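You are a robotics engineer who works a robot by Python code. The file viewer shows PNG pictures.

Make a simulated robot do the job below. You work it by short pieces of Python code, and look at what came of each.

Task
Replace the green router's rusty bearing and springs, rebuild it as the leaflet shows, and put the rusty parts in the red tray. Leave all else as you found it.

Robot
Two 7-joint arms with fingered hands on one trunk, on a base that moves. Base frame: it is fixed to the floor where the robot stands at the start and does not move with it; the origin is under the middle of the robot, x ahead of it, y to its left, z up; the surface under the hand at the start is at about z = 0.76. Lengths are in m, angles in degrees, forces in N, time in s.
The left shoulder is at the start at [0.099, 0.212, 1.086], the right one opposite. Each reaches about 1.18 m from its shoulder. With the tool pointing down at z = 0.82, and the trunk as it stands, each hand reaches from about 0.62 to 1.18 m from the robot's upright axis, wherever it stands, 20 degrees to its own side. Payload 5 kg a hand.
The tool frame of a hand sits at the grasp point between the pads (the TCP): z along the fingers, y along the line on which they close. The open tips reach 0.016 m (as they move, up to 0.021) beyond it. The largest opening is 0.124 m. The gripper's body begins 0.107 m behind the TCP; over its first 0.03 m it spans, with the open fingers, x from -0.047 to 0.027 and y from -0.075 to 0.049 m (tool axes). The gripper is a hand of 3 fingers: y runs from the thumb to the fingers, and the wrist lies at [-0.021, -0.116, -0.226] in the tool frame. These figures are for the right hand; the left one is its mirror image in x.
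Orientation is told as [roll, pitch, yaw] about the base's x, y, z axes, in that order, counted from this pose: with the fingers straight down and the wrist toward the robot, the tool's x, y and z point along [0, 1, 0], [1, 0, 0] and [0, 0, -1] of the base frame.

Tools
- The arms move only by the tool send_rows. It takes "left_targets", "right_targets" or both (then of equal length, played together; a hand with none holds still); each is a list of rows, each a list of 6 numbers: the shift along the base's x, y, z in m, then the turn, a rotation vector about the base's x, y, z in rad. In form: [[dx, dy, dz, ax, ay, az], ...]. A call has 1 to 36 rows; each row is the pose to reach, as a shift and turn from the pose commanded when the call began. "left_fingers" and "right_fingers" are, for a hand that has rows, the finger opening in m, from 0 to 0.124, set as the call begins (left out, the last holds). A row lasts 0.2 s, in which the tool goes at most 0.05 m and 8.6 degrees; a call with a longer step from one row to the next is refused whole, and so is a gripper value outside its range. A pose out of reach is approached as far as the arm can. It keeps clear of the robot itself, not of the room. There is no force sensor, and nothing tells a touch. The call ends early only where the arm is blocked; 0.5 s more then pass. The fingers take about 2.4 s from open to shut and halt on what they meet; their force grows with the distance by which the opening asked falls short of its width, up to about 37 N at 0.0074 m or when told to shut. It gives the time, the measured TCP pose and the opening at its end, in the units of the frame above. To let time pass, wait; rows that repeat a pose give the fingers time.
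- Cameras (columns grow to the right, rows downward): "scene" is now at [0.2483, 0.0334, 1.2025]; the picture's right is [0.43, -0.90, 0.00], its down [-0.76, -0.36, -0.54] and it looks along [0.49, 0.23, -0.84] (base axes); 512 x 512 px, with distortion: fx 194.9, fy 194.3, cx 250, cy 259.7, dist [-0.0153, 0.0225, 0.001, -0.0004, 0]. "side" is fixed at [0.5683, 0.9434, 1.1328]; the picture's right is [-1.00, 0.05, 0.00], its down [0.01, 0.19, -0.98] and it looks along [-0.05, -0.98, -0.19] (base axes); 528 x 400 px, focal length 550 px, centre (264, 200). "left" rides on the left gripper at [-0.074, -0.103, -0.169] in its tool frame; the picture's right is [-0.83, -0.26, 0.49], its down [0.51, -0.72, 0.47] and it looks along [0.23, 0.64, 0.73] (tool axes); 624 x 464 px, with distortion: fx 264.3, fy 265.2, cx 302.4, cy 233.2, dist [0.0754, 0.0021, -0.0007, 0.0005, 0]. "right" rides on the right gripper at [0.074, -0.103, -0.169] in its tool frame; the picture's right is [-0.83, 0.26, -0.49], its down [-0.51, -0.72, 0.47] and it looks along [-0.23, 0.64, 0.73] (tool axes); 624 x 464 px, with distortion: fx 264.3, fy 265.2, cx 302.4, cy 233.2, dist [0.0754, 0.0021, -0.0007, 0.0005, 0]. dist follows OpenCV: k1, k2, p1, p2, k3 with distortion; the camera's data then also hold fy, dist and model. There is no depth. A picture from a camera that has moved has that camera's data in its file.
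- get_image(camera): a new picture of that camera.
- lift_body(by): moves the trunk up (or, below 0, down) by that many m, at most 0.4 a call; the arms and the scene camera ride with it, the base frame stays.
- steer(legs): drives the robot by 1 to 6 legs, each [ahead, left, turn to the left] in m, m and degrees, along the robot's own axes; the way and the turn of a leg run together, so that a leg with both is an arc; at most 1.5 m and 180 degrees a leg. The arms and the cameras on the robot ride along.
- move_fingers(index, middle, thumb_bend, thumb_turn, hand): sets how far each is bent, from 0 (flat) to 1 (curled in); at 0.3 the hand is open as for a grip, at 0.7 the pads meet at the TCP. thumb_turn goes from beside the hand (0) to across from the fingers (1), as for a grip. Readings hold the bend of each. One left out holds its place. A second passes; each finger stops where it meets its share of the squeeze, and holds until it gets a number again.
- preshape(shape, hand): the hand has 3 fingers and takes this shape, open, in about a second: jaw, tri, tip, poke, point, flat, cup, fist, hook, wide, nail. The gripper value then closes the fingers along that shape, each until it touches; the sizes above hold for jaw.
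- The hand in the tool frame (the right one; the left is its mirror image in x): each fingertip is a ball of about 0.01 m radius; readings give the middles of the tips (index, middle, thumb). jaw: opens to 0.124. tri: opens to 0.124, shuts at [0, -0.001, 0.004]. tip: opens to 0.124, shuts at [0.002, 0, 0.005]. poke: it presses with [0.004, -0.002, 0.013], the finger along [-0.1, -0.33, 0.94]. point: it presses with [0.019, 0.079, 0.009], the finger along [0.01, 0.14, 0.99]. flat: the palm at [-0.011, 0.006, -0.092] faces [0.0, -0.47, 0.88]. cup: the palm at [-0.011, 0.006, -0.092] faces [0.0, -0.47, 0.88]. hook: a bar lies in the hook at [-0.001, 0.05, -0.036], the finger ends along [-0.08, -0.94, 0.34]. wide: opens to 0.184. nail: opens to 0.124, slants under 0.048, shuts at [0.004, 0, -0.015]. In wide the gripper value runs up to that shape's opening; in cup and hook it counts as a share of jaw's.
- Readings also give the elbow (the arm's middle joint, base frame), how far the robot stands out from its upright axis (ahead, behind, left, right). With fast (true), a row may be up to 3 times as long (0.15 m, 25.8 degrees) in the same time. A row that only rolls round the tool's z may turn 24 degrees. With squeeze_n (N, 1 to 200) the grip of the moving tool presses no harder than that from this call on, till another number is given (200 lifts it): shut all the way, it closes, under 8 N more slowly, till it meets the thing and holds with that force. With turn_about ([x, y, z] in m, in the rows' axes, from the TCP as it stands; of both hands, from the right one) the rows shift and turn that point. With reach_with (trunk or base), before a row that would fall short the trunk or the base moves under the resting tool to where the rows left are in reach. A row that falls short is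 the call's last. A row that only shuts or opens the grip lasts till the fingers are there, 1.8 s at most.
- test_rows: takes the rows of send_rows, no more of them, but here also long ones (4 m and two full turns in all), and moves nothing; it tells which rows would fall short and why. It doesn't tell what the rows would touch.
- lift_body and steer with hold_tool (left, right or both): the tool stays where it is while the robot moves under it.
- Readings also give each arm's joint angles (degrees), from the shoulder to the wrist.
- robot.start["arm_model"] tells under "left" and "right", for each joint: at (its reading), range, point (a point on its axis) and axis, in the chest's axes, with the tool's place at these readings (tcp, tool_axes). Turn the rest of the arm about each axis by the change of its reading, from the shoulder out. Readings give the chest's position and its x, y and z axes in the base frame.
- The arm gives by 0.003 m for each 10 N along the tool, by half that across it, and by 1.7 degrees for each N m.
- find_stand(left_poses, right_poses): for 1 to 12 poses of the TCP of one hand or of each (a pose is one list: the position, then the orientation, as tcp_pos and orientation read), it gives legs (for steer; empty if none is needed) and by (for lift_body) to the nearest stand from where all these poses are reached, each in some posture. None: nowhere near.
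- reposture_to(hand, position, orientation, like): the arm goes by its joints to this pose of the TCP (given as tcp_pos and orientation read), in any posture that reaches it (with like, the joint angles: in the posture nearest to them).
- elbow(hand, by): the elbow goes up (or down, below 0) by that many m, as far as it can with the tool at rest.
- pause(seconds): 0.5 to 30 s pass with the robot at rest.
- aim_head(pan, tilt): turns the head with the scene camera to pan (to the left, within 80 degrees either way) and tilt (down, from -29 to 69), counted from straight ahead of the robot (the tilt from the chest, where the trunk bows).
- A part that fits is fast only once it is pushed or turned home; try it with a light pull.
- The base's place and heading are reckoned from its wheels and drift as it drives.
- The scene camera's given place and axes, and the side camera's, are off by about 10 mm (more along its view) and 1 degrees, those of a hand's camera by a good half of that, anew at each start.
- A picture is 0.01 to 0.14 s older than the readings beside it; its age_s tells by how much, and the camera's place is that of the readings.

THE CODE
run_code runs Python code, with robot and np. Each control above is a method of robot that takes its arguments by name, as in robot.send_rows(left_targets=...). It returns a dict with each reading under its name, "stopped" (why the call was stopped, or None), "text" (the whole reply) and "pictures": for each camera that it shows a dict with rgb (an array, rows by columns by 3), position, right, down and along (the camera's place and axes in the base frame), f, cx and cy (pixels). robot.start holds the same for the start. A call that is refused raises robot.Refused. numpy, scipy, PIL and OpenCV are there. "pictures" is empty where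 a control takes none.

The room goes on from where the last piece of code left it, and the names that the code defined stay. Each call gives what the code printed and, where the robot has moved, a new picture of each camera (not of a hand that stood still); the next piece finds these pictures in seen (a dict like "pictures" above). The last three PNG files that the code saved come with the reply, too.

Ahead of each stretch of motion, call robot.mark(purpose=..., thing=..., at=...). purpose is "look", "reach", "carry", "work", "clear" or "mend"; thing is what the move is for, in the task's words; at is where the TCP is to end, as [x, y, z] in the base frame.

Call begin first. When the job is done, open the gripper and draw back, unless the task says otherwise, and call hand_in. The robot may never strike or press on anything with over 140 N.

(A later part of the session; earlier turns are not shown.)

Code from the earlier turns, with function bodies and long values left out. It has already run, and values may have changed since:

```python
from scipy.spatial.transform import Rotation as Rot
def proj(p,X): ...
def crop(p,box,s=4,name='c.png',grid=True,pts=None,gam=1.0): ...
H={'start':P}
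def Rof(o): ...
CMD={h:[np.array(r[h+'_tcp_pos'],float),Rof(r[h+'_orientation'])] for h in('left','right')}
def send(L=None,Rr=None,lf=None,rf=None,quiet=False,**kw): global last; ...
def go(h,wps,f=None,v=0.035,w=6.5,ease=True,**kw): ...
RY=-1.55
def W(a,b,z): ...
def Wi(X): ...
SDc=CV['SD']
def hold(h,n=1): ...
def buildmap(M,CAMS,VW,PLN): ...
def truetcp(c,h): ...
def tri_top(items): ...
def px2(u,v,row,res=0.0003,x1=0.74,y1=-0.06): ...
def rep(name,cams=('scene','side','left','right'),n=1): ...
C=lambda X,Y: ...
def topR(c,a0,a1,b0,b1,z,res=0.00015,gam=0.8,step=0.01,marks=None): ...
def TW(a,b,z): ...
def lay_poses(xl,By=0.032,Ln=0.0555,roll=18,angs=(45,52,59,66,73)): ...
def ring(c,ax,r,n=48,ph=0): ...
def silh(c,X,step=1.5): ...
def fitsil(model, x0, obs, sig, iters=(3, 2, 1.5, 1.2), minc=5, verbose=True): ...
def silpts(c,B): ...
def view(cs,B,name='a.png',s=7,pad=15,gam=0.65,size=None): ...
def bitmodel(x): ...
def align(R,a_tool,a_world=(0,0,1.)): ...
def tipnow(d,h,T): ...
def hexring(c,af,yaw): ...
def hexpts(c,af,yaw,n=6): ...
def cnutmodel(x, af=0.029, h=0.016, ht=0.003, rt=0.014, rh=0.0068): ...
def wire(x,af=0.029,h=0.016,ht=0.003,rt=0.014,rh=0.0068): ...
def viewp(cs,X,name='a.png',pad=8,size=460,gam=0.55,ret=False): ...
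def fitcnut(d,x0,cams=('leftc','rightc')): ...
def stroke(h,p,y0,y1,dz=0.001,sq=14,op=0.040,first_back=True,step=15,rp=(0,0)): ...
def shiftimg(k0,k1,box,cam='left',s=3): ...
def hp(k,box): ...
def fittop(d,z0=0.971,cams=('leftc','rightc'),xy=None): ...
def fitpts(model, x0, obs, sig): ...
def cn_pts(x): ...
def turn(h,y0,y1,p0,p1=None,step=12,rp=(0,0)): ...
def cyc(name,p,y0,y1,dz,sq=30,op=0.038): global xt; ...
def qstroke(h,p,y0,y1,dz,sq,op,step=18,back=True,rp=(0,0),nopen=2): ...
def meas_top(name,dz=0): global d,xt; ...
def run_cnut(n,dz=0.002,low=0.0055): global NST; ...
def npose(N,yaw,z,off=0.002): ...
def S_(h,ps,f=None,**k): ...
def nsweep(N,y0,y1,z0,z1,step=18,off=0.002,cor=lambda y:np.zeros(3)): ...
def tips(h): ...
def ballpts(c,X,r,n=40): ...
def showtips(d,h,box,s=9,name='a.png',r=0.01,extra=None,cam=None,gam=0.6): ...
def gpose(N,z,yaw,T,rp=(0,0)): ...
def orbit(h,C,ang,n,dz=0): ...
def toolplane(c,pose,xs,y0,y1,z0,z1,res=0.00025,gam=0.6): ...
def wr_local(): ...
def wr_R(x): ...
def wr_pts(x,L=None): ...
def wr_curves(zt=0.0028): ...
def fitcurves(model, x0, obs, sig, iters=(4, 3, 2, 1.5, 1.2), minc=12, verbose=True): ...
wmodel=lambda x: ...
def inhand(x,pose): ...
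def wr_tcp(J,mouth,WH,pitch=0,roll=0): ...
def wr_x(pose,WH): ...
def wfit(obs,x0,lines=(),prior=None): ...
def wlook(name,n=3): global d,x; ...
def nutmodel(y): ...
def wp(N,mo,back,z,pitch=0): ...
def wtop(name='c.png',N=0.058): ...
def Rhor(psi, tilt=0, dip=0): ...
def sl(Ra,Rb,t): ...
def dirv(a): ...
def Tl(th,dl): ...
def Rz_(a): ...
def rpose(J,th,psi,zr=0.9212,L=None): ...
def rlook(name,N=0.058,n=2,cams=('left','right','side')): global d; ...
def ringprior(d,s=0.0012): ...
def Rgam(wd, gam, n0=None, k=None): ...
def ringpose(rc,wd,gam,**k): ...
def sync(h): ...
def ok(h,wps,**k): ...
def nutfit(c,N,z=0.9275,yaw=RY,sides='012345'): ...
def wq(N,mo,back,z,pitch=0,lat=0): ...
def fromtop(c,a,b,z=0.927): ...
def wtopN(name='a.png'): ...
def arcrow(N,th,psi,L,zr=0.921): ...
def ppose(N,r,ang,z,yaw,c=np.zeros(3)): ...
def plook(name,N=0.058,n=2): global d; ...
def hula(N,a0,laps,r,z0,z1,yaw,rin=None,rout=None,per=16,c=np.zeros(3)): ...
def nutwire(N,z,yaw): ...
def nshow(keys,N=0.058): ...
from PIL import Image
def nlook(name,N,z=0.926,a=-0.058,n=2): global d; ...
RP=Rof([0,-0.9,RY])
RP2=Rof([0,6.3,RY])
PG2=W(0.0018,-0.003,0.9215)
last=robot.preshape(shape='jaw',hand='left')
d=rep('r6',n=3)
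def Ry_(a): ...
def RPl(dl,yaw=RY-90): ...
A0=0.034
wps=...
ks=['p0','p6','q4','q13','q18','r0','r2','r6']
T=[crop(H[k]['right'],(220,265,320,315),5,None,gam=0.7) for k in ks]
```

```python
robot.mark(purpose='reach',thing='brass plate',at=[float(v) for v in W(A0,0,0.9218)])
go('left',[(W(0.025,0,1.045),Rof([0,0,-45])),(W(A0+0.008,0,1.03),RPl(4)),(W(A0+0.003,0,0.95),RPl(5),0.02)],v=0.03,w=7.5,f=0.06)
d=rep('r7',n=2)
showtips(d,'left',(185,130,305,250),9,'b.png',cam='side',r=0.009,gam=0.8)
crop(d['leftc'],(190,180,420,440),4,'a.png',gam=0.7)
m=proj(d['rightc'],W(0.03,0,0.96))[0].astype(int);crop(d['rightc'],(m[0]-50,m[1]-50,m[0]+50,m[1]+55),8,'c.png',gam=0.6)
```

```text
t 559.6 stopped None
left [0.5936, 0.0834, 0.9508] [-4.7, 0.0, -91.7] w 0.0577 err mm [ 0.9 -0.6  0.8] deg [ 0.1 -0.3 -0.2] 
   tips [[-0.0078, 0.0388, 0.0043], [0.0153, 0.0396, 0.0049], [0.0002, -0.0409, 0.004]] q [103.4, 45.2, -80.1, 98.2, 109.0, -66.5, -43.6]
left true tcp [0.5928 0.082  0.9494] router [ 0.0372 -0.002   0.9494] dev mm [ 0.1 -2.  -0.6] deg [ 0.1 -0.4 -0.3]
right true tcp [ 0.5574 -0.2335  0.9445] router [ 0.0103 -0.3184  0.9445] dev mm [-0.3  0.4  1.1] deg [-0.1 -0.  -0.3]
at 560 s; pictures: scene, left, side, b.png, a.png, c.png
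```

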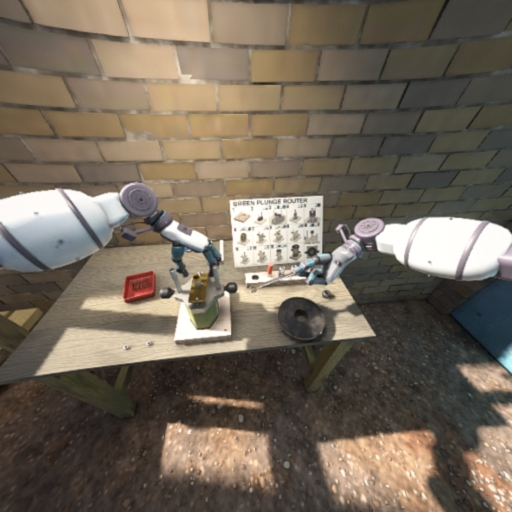

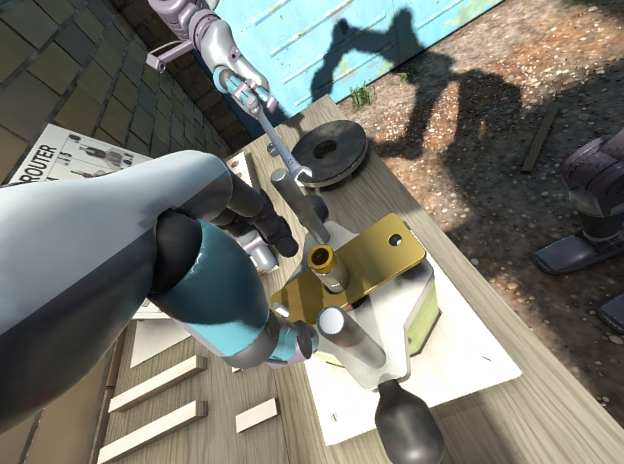

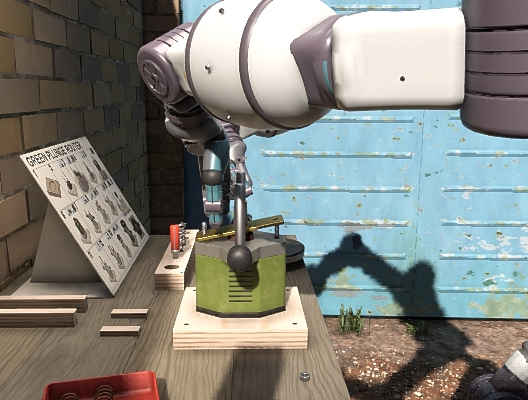

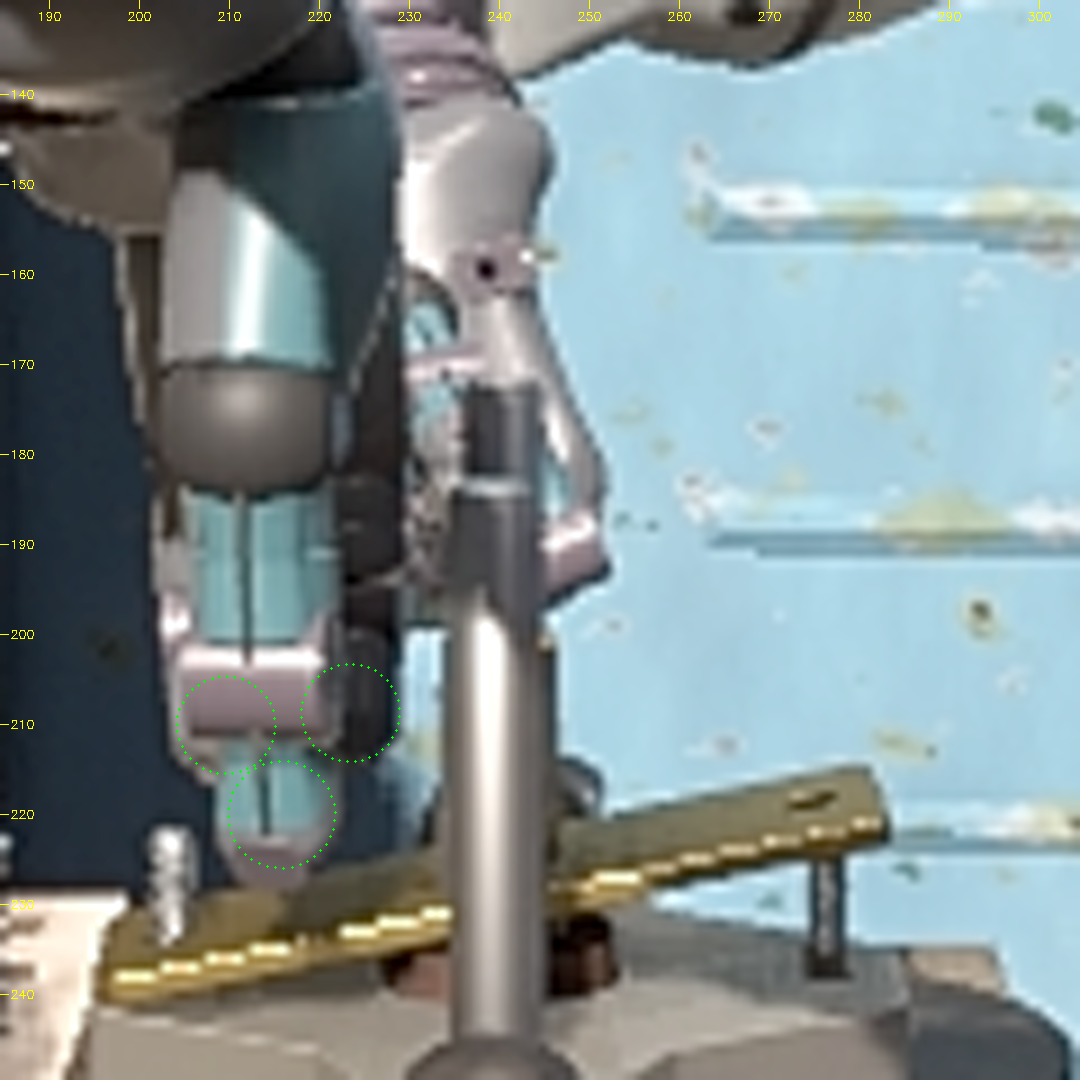

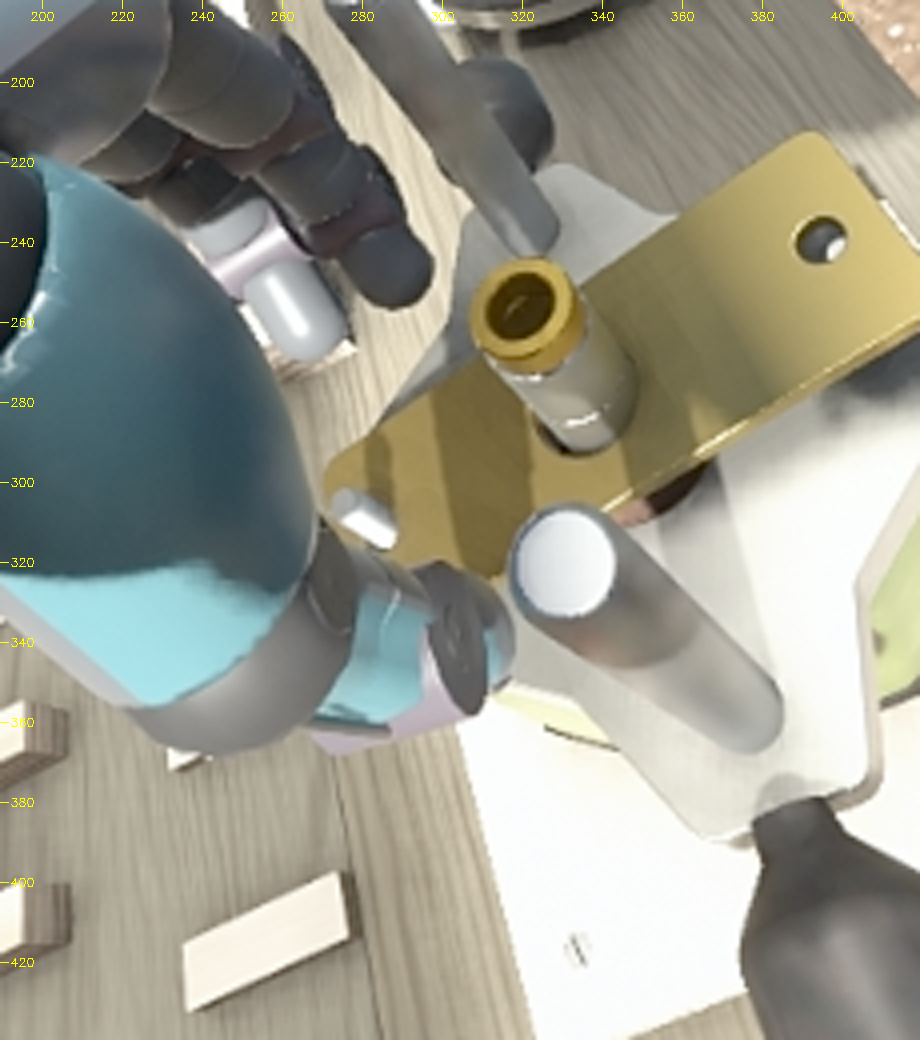

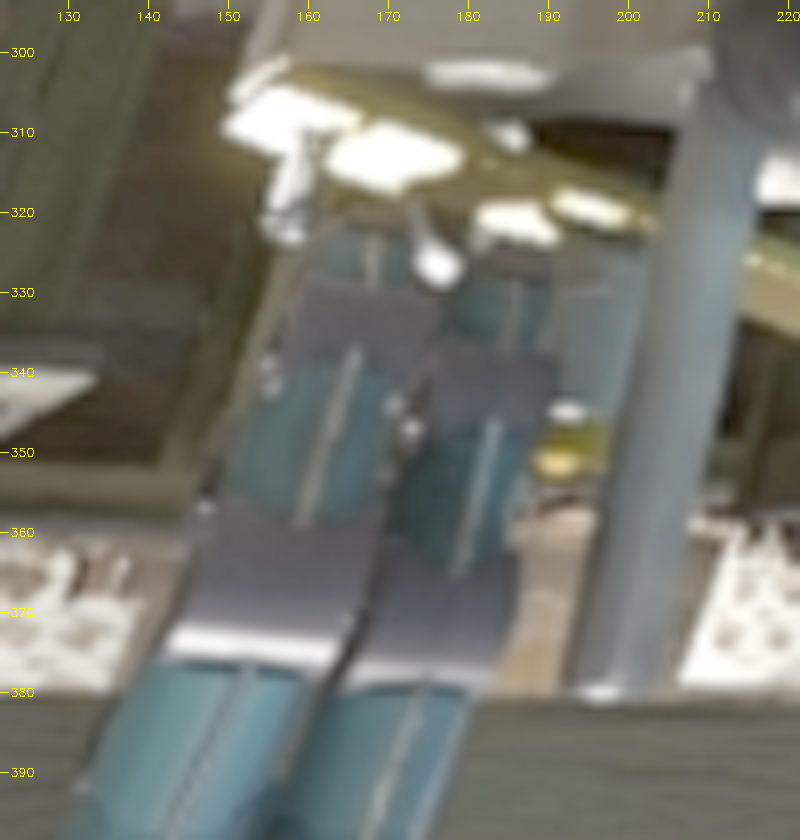

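```python
A0=0.0315
PS=W(A0,0.001,0.9222)
send(L=[(PS+[0.002*z/0.02,0,z],RPl(5)) for z in(0.02,0.012,0.006,0.002,0)],squeeze_n=30)
d=rep('r8',('left','side'),n=2)
pp,R=d['leftt']
for t in last['left_fingertips']: print(Wi(pp+R@np.array(t)))
print(last['left_bend'])
```

```text
t 560.8 stopped None
left [0.5878, 0.0864, 0.9243] [-4.6, -0.1, -91.8] w 0.0578 err mm [0.6 1.2 2.1] deg [ 0.  -0.4 -0.3] 
   tips [[-0.0078, 0.0388, 0.0043], [0.016, 0.0394, 0.0043], [0.0002, -0.0409, 0.004]] q [101.1, 45.6, -80.3, 98.8, 107.6, -64.9, -44.4]
left true tcp [0.5867 0.0833 0.9233] router [ 0.0311 -0.0009  0.9233] dev mm [-0.5 -1.9  1.1] deg [-0.  -0.4 -0.2]
[ 0.0229 -0.0397  0.9197]
[ 0.0466 -0.0404  0.9178]
[0.0311 0.04   0.9192]
[0.51, 0.51, 0.51, 1.0]
at 561 s; pictures: scene, left, side
```

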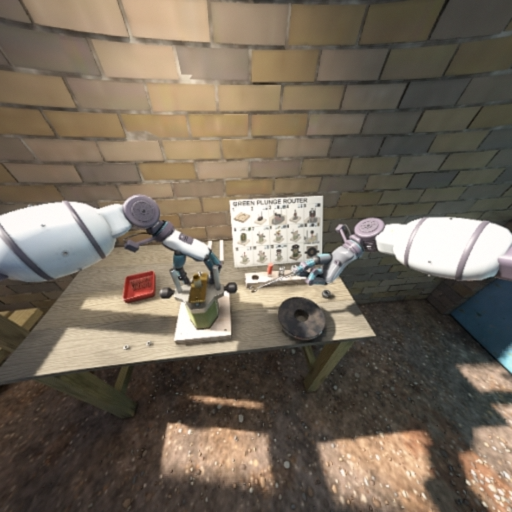

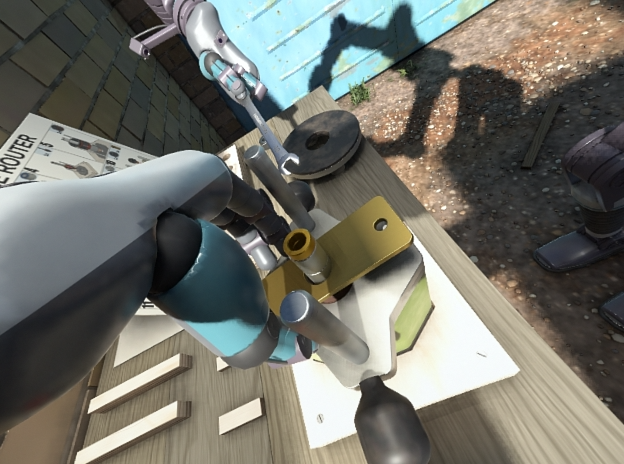

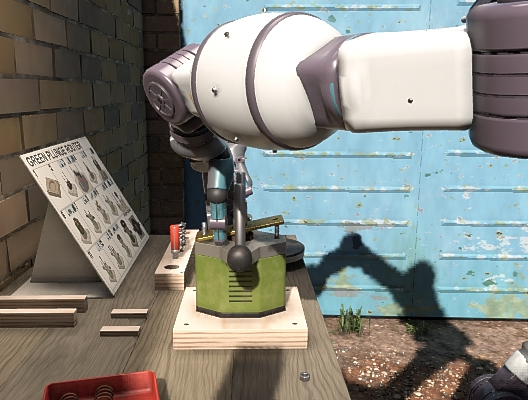

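```python
d=rep('r8',('left','side','right'),n=4)
X=np.array([W(a,0.023,0.9094+(0.058-a)*0.2+dz) for a in np.arange(0,0.07,0.005) for dz in(0,0.005)]+[W(a,0.04,0.907) for a in np.arange(0.01,0.05,0.005)])
a=showtips(d,'left',(200,215,240,255),18,None,cam='side',r=0.009,gam=0.6,extra=X)
m=proj(d['rightc'],W(0.03,-0.03,0.92))[0].astype(int)
X=np.array([W(a,-0.023,0.9094+(0.058-a)*0.2+dz) for a in np.arange(0,0.07,0.005) for dz in(0,0.005)])
b=showtips(d,'left',(m[0]-30,m[1]-25,m[0]+30,m[1]+35),12,None,cam='right',r=0.009,gam=0.6,extra=X)
Image.fromarray(np.hstack([a,b])).save('a.png')
```

```text
left true tcp [0.5867 0.0833 0.9233] router [ 0.0311 -0.0009  0.9233] dev mm [-0.5 -1.9  1.1] deg [-0.  -0.4 -0.2]
right true tcp [ 0.5573 -0.2338  0.9447] router [ 0.0103 -0.3187  0.9447] dev mm [-0.4  0.1  1.2] deg [-0.1 -0.1 -0.3]
at 561 s; pictures: a.png
```

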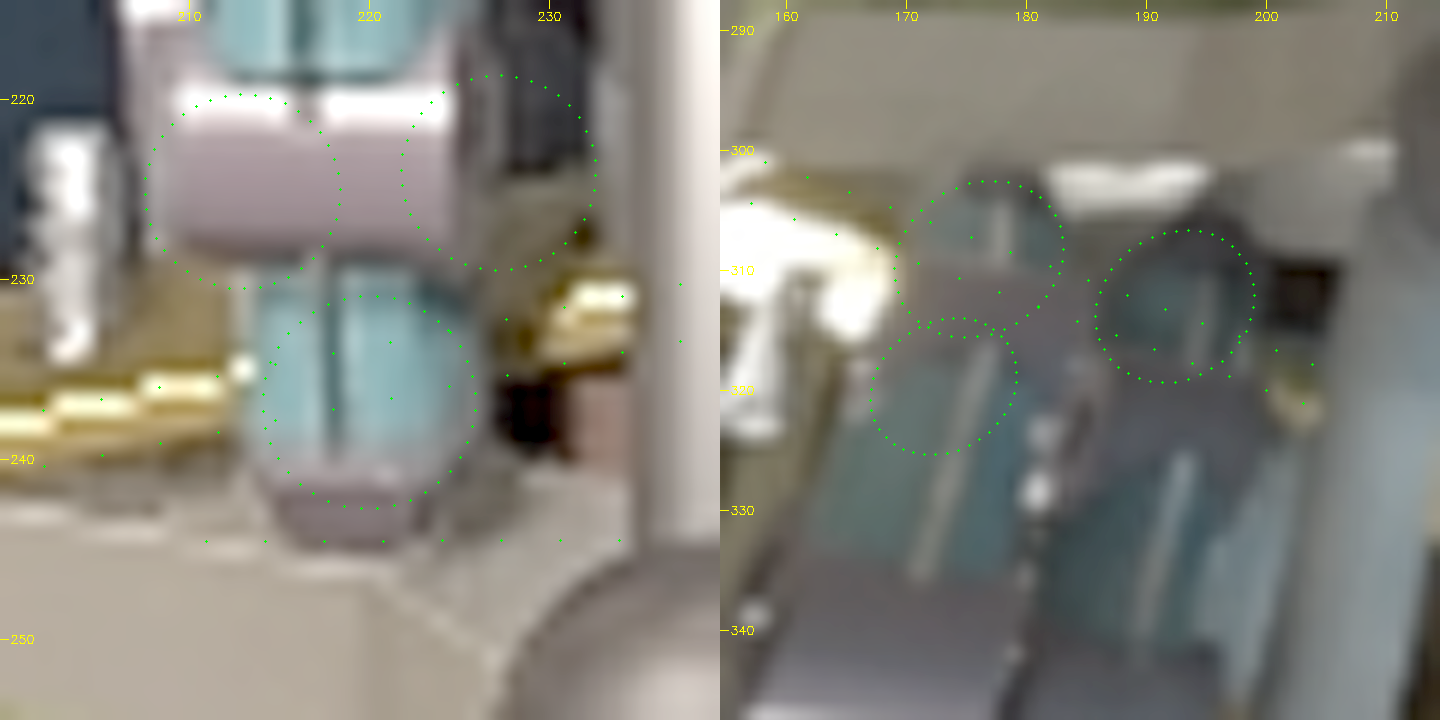

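```python
last=robot.move_fingers(index=0.8,thumb_bend=0.8,hand='left');print(last['left_bend'],last['left_fingertips'],np.array(last['left_tcp_pos'])-CMD['left'][0])
d=rep('r9',('left','side'),n=2)
pp,R=d['leftt']
for t in last['left_fingertips']: print(Wi(pp+R@np.array(t)))
crop(d['side'],(185,200,295,255),12,'b.png',gam=0.7)
```

```text
[0.54, 0.51, 0.62, 1.0] [[-0.0133, 0.0346, 0.0055], [0.0158, 0.04, 0.0046], [-0.0006, -0.0275, 0.0053]] [0.0009 0.0022 0.0024]
left true tcp [0.5872 0.0861 0.9239] router [0.0315 0.0019 0.9239] dev mm [0.  0.9 1.7] deg [ 0.2 -0.6  0.4]
[ 0.018  -0.0328  0.9194]
[ 0.0471 -0.038   0.9181]
[0.0303 0.0294 0.9187]
at 562 s; pictures: scene, left, side, b.png
```

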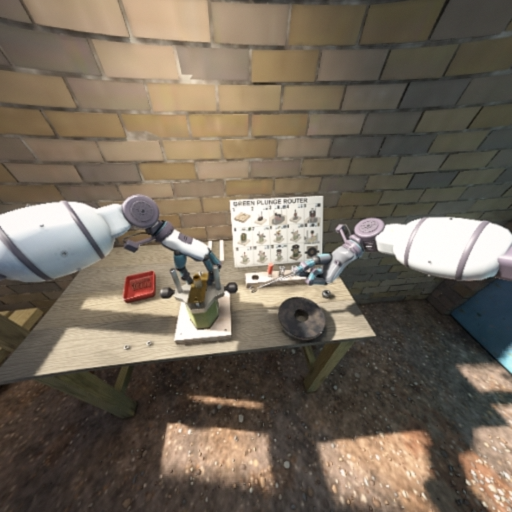

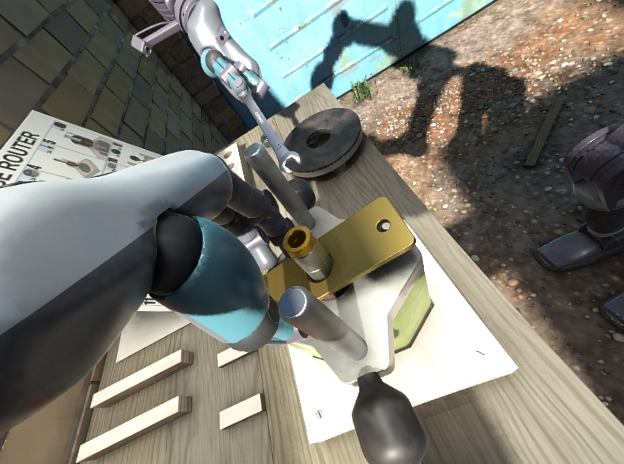

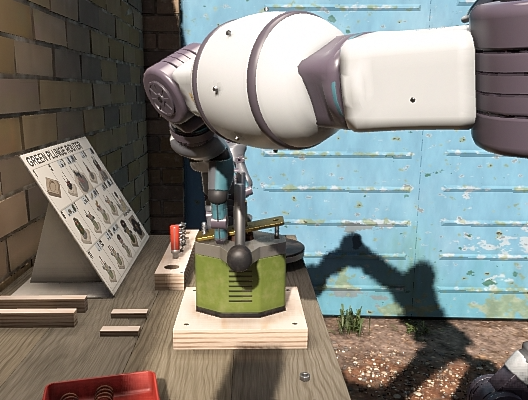

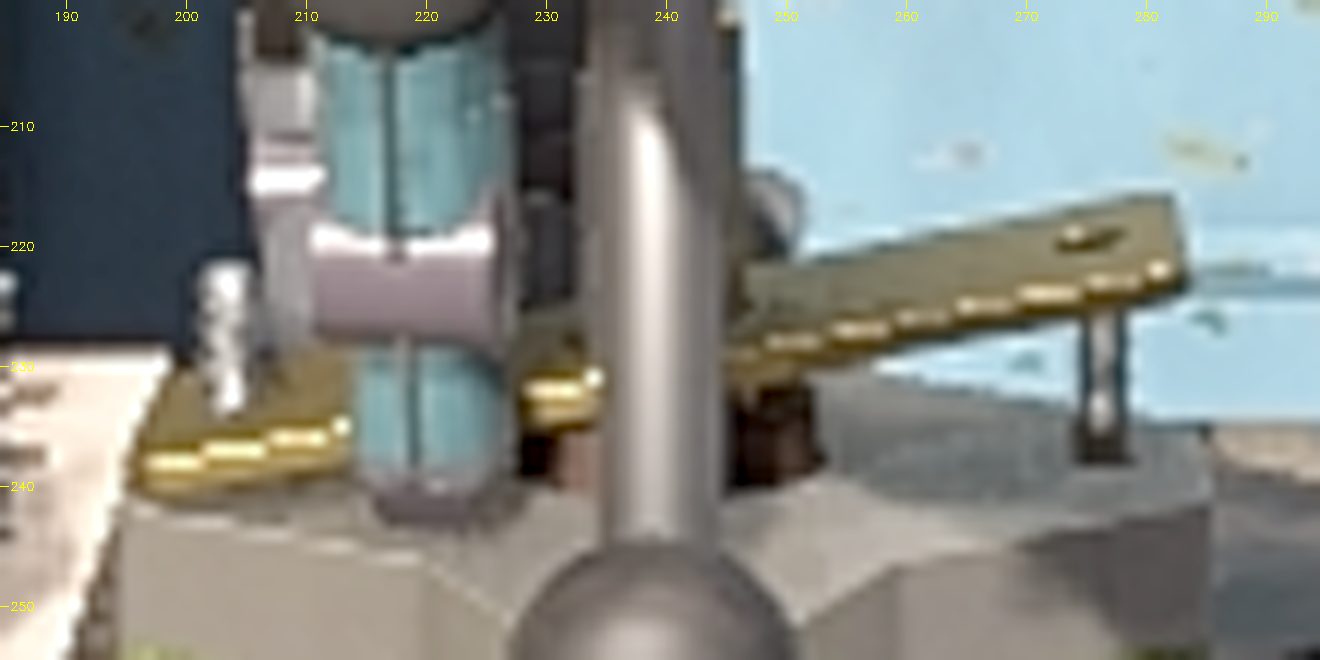

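```python
robot.mark(purpose='carry',thing='brass plate',at=[0.745,0.082,0.775])
PS2=PS+np.array([0.0003,0.0028,0])
rows=[(PS2+[0,0,z],RPl(r)) for z,r in((0.002,5),(0.005,5),(0.008,4.5),(0.011,4),(0.014,3.5),(0.017,3),(0.0185,2.5))]
send(L=rows)
d=rep('r10',('left','side','right'),n=2)
pp,R=d['leftt']
for t in last['left_fingertips']: print(Wi(pp+R@np.array(t)))
crop(d['side'],(185,195,295,250),12,'b.png',gam=0.7)
m=proj(d['rightc'],W(0,0,0.925))[0].astype(int);crop(d['rightc'],(m[0]-70,m[1]-35,m[0]+70,m[1]+45),8,'a.png',gam=0.7)
```

```text
t 563.8 stopped None
left [0.5871, 0.0901, 0.9369] [-2.4, 0.4, -91.2] w 0.0478 err mm [-0.4  2.1 -3.8] deg [ 0.5 -0.1  0.3] 
   tips [[-0.0129, 0.0361, 0.0056], [0.0158, 0.04, 0.0046], [0.0023, -0.0246, 0.0054]] q [103.0, 47.0, -80.8, 100.9, 106.6, -64.0, -43.2]
left true tcp [0.5868 0.0893 0.9377] router [0.0309 0.0051 0.9377] dev mm [-0.8  1.3 -3. ] deg [ 0.5 -0.   0.4]
right true tcp [ 0.5579 -0.2322  0.9431] router [ 0.0108 -0.317   0.9431] dev mm [ 0.2  1.7 -0.4] deg [-0.2  0.1 -0.3]
[ 0.0181 -0.0311  0.9324]
[ 0.0468 -0.0348  0.9321]
[0.0328 0.0297 0.9324]
at 564 s; pictures: scene, left, side, b.png, a.png
```

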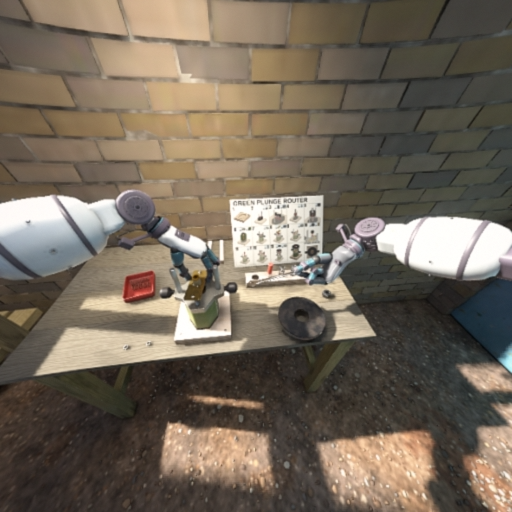

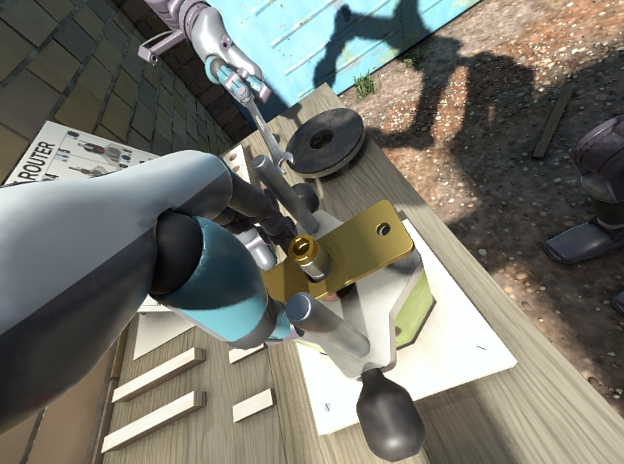

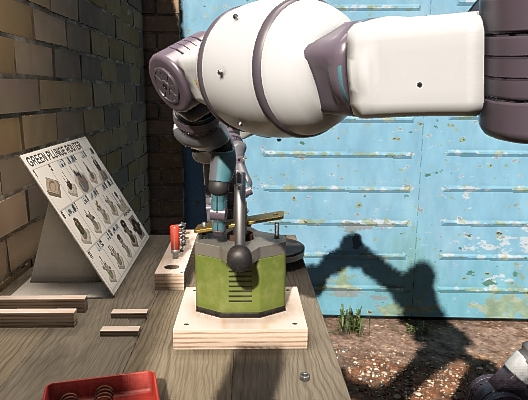

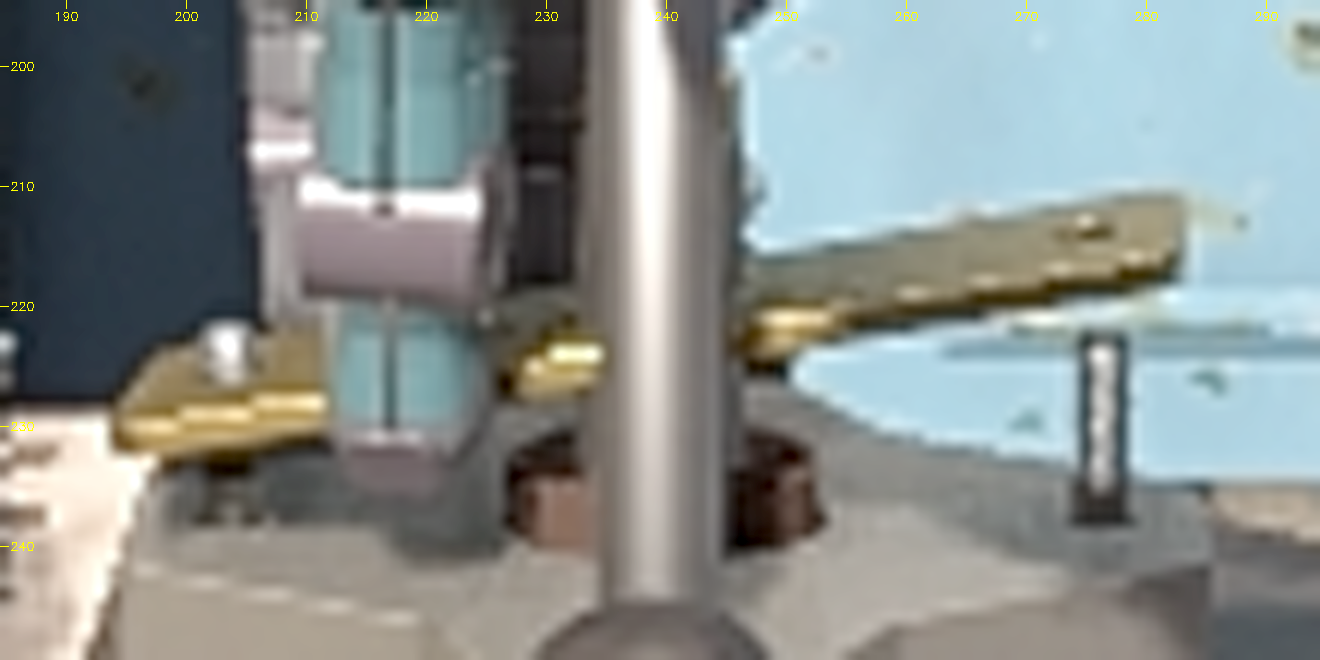

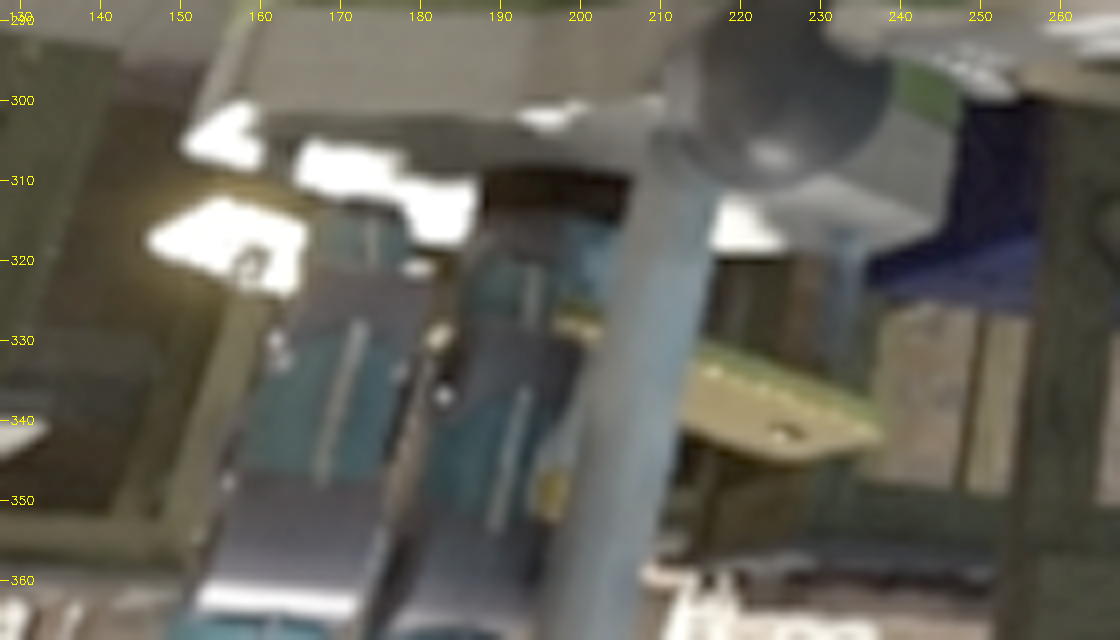

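```python
PS3=PS2+np.array([0,0.0015,0.0185])
rows=[(PS3+[dx,dy,z],RPl(r)) for dx,dy,z,r in((0.0012,0,0.0,2),(-0.0012,0.0005,0.002,1.5),(0.0012,0,0.004,1),(-0.0012,-0.0005,0.006,0.5),(0.001,0,0.008,0),(-0.001,0,0.010,0),(0,0,0.012,0))]
send(L=rows)
def pl_look(name):
    global d
    d=rep(name,('left','side','right'),n=2)
    pp,R=d['leftt']
    for t in last['left_fingertips']: print(Wi(pp+R@np.array(t)))
    zc=pp[2]-0.012
    m=proj(SDc,W(0,0,zc))[0].astype(int);crop(d['side'],(185,m[1]-28,295,m[1]+27),12,'b.png',gam=0.7)
    m=proj(d['rightc'],W(0,0,zc))[0].astype(int);crop(d['rightc'],(m[0]-70,m[1]-40,m[0]+70,m[1]+40),8,'a.png',gam=0.7)
pl_look('r11')
```

```text
t 565.6 stopped None
left [0.5881, 0.0885, 0.9539] [0.3, 0.0, -91.7] w 0.0025 err mm [ 0.6 -1.   1.2] deg [-0.  -0.3 -0.1] 
   tips [[-0.0106, 0.0133, 0.0009], [0.0158, 0.04, 0.0046], [0.0022, 0.0019, -0.003]] q [103.5, 47.8, -79.9, 102.7, 105.4, -63.2, -43.1]
left true tcp [0.5873 0.0875 0.953 ] router [0.0315 0.0034 0.953 ] dev mm [-0.3 -2.   0.3] deg [-0.2 -0.4 -0.1]
right true tcp [ 0.5581 -0.2334  0.9442] router [ 0.011  -0.3183  0.9442] dev mm [0.4 0.5 0.8] deg [-0.2  0.  -0.2]
[ 0.0209 -0.0099  0.952 ]
[ 0.0472 -0.0367  0.9486]
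[0.0337 0.0015 0.956 ]
at 566 s; pictures: scene, left, side, b.png, a.png
```

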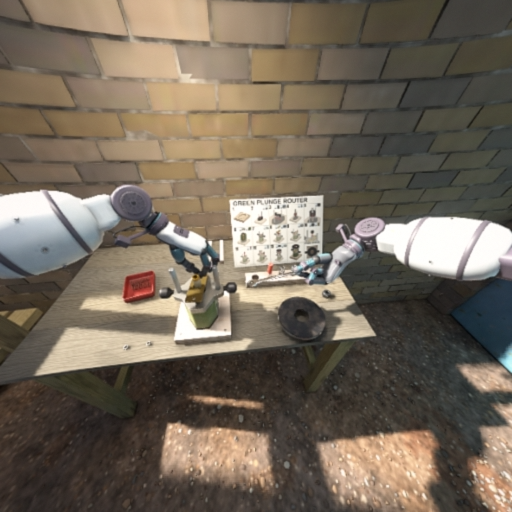

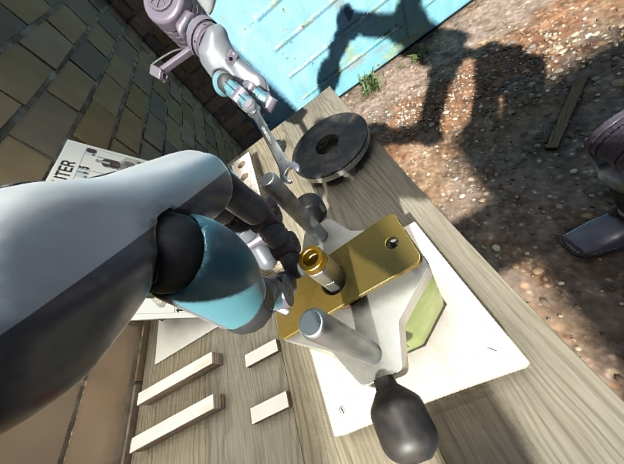

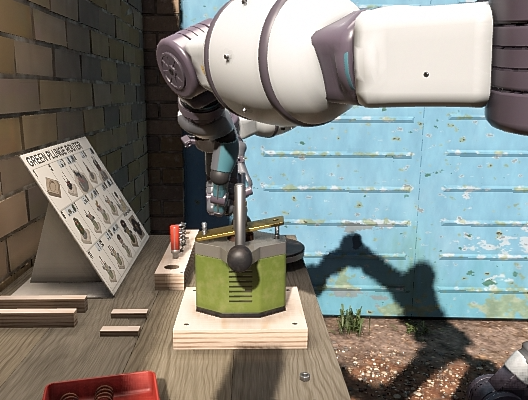

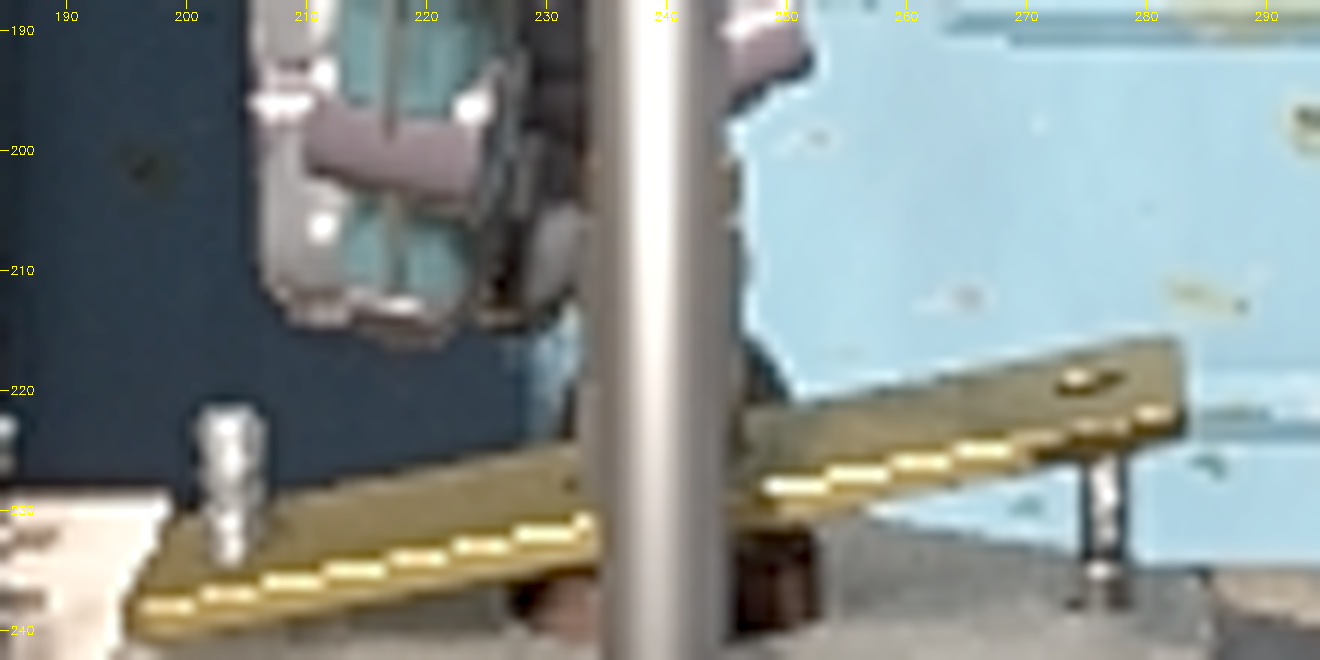

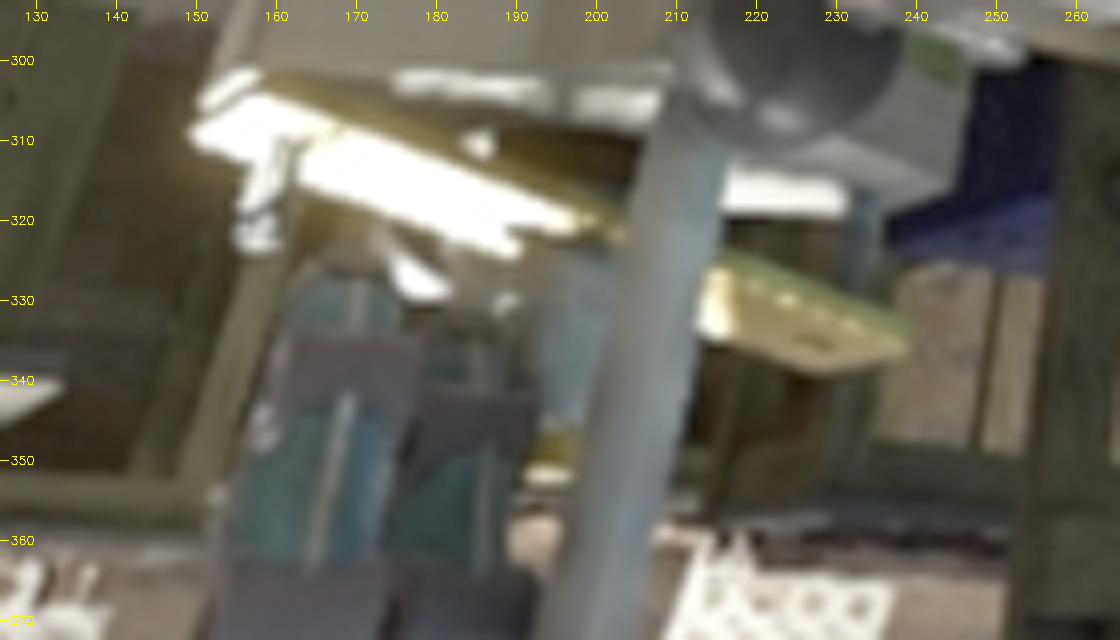

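```python
robot.mark(purpose='mend',thing='brass plate',at=[float(v) for v in W(0.025,0,0.9225)])
YT=RY-90+2.5
wps=[(W(0.038,0,0.955),RPl(15,YT))]
print(ok('left',wps+[(W(0.025,0,0.9225),RPl(15,YT))]))
go('left',wps,v=0.01,w=6)
last=robot.preshape(shape='tip',hand='left')
send(L=[(W(a,0,z),RPl(15,YT)) for a,z in((0.038,0.9551),(0.037,0.954),(0.035,0.952),(0.033,0.950),(0.031,0.947),(0.029,0.944),(0.028,0.942))],lf=0.058,squeeze_n=24)
pl_look('r12')
print(last['left_fingertips'])
showtips(d,'left',(185,150,275,250),10,'c.png',cam='side',r=0.009,gam=0.8)
```

```text
True
t 567.0 stopped None
left [0.596, 0.0825, 0.9565] [-14.9, 0.3, -89.2] w 0.0025 err mm [ 2.3 -1.5  1.5] deg [ 0.1 -0.1 -0.1] 
   tips [[-0.0106, 0.0133, 0.0009], [0.0158, 0.04, 0.0046], [0.0022, 0.0019, -0.003]] q [104.1, 42.5, -80.4, 92.1, 115.4, -72.2, -40.5]
t 570.9 stopped None
left [0.5838, 0.0821, 0.9409] [-14.8, 0.3, -89.2] w 0.057 err mm [ 0.1 -2.2 -1.1] deg [ 0.1 -0.2 -0.1] 
   tips [[0.0002, 0.0388, 0.0054], [0.0128, -0.0042, -0.0568], [-0.0003, -0.0396, 0.0037]] q [102.8, 43.2, -80.6, 93.6, 114.4, -71.0, -40.3]
left true tcp [0.5832 0.0812 0.9418] router [ 0.0276 -0.0031  0.9418] dev mm [-0.5 -3.1 -0.2] deg [ 0.2 -0.2  0. ]
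right true tcp [ 0.5582 -0.2342  0.9439] router [ 0.0111 -0.319   0.9439] dev mm [ 0.5 -0.3  0.5] deg [-0.2  0.  -0.2]
[ 0.0281 -0.0419  0.9362]
[0.0542 0.0019 0.9935]
[0.0246 0.0364 0.9386]
[[0.0002, 0.0388, 0.0054], [0.0128, -0.0042, -0.0568], [-0.0003, -0.0396, 0.0037]]
at 571 s; pictures: scene, left, side, b.png, a.png, c.png
```

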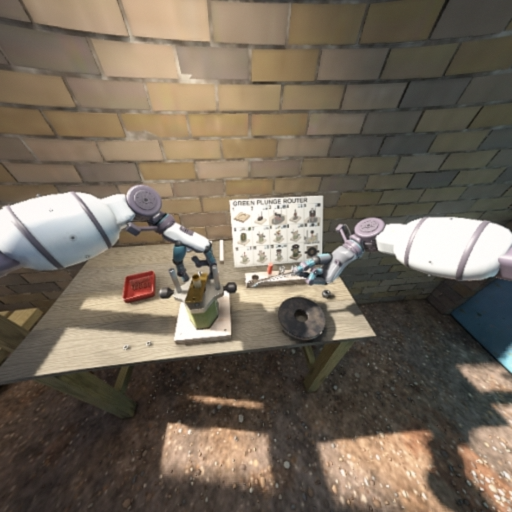

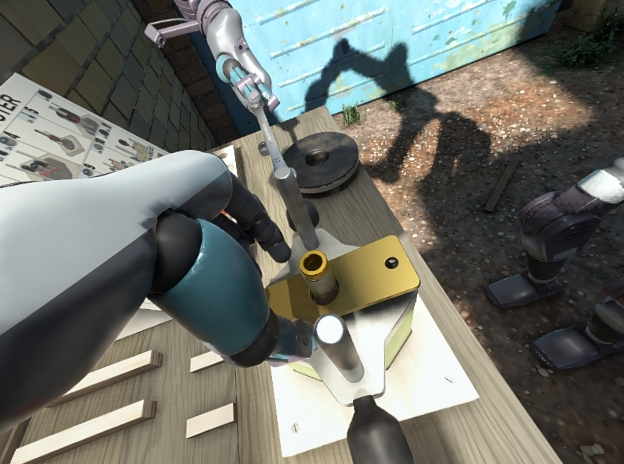

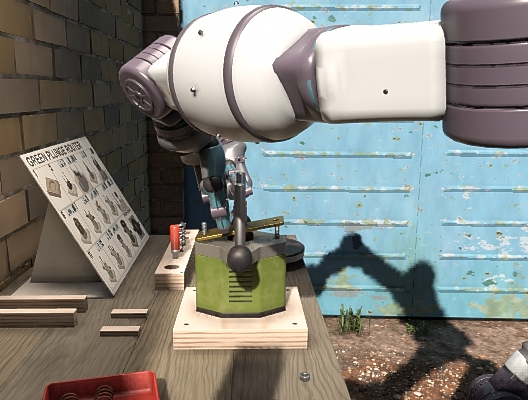

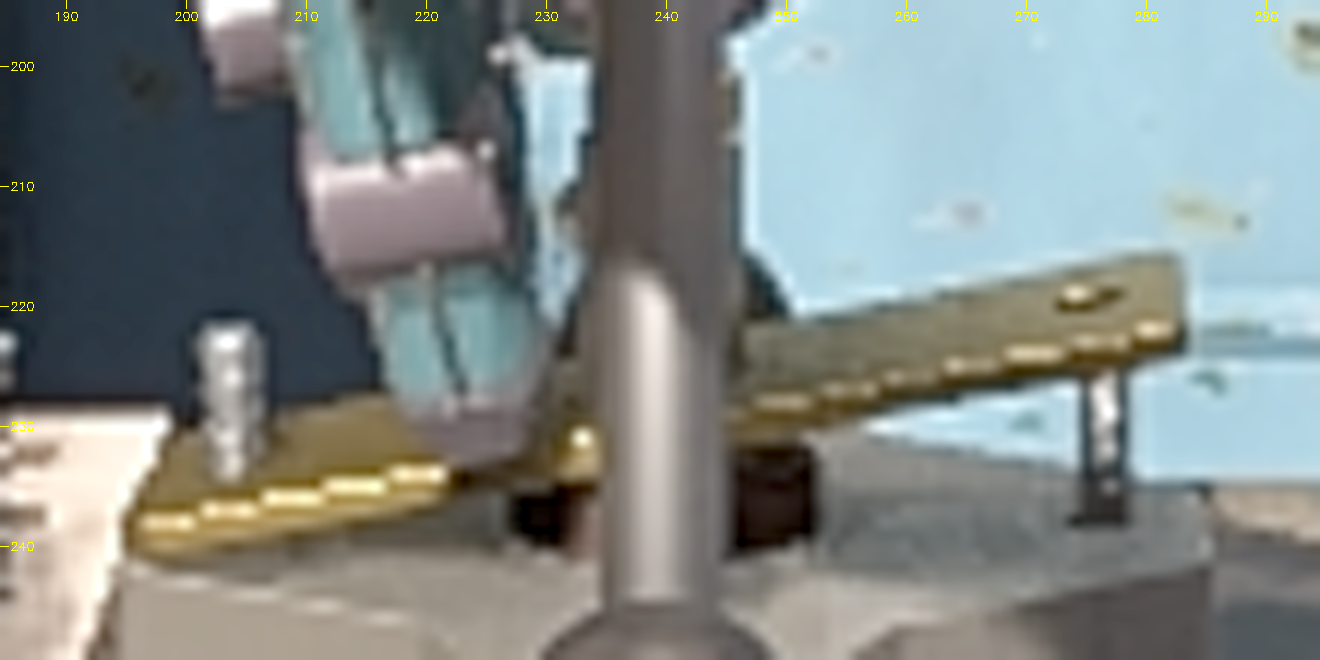

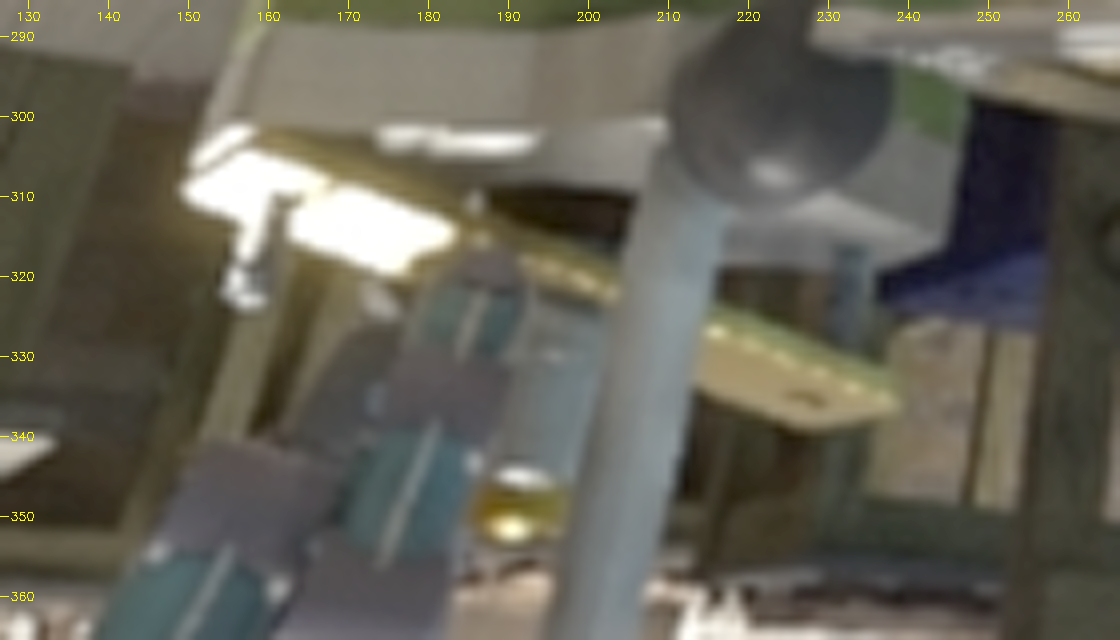

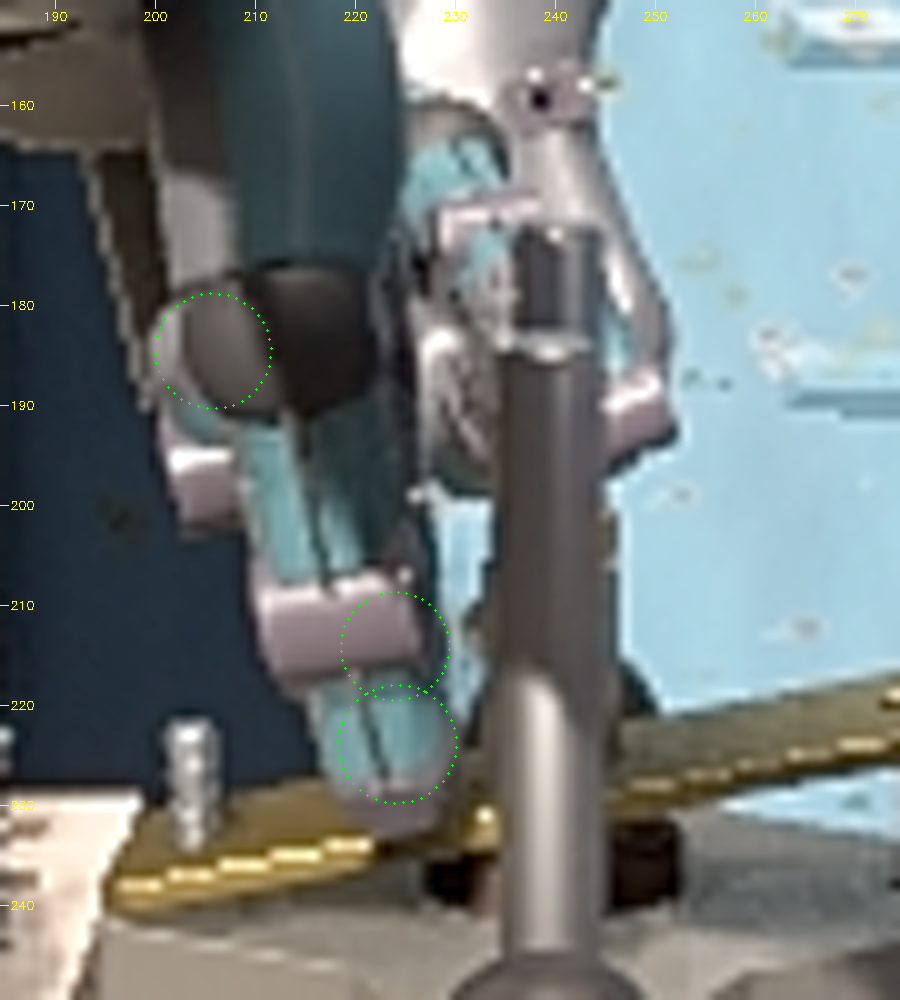

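```python
YT=RY-90+0.5
PS=W(0.0222,0.0018,0.9226)
send(L=[(PS+[z*0.27,0,z],RPl(16,YT)) for z in(0.013,0.007,0.003,0.0005,0)])
send(L=hold('left',1),lf=0.0,squeeze_n=22)
pl_look('r13')
```

```text
t 571.9 stopped None
left [0.5774, 0.0871, 0.9238] [-15.8, -0.4, -91.2] w 0.0567 err mm [-0.5  0.9  1.2] deg [-0.1 -0.2 -0.2] 
   tips [[0.0002, 0.0388, 0.0054], [0.0128, -0.0042, -0.0568], [-0.0003, -0.0396, 0.0037]] q [101.0, 43.0, -80.3, 92.6, 115.3, -71.9, -43.4]
t 573.5 stopped None
left [0.5773, 0.0871, 0.9233] [-15.8, -0.4, -91.2] w 0.0412 err mm [-0.6  0.9  0.7] deg [-0.1 -0.2 -0.2] 
   tips [[-0.0021, 0.0308, 0.0049], [0.0131, -0.0041, -0.0648], [0.0001, -0.0318, 0.0033]] q [100.9, 43.0, -80.3, 92.6, 115.3, -71.9, -43.4]
left true tcp [0.5776 0.0849 0.923 ] router [0.0219 0.0005 0.923 ] dev mm [-0.3 -1.3  0.4] deg [-0.1 -0.2 -0.1]
right true tcp [ 0.5578 -0.2346  0.9439] router [ 0.0107 -0.3195  0.9439] dev mm [ 0.1 -0.7  0.4] deg [-0.2  0.  -0.2]
[ 0.0188 -0.0304  0.919 ]
[0.0521 0.0052 0.9818]
[0.0209 0.0322 0.9196]
at 573 s; pictures: scene, left, side, b.png, a.png
```

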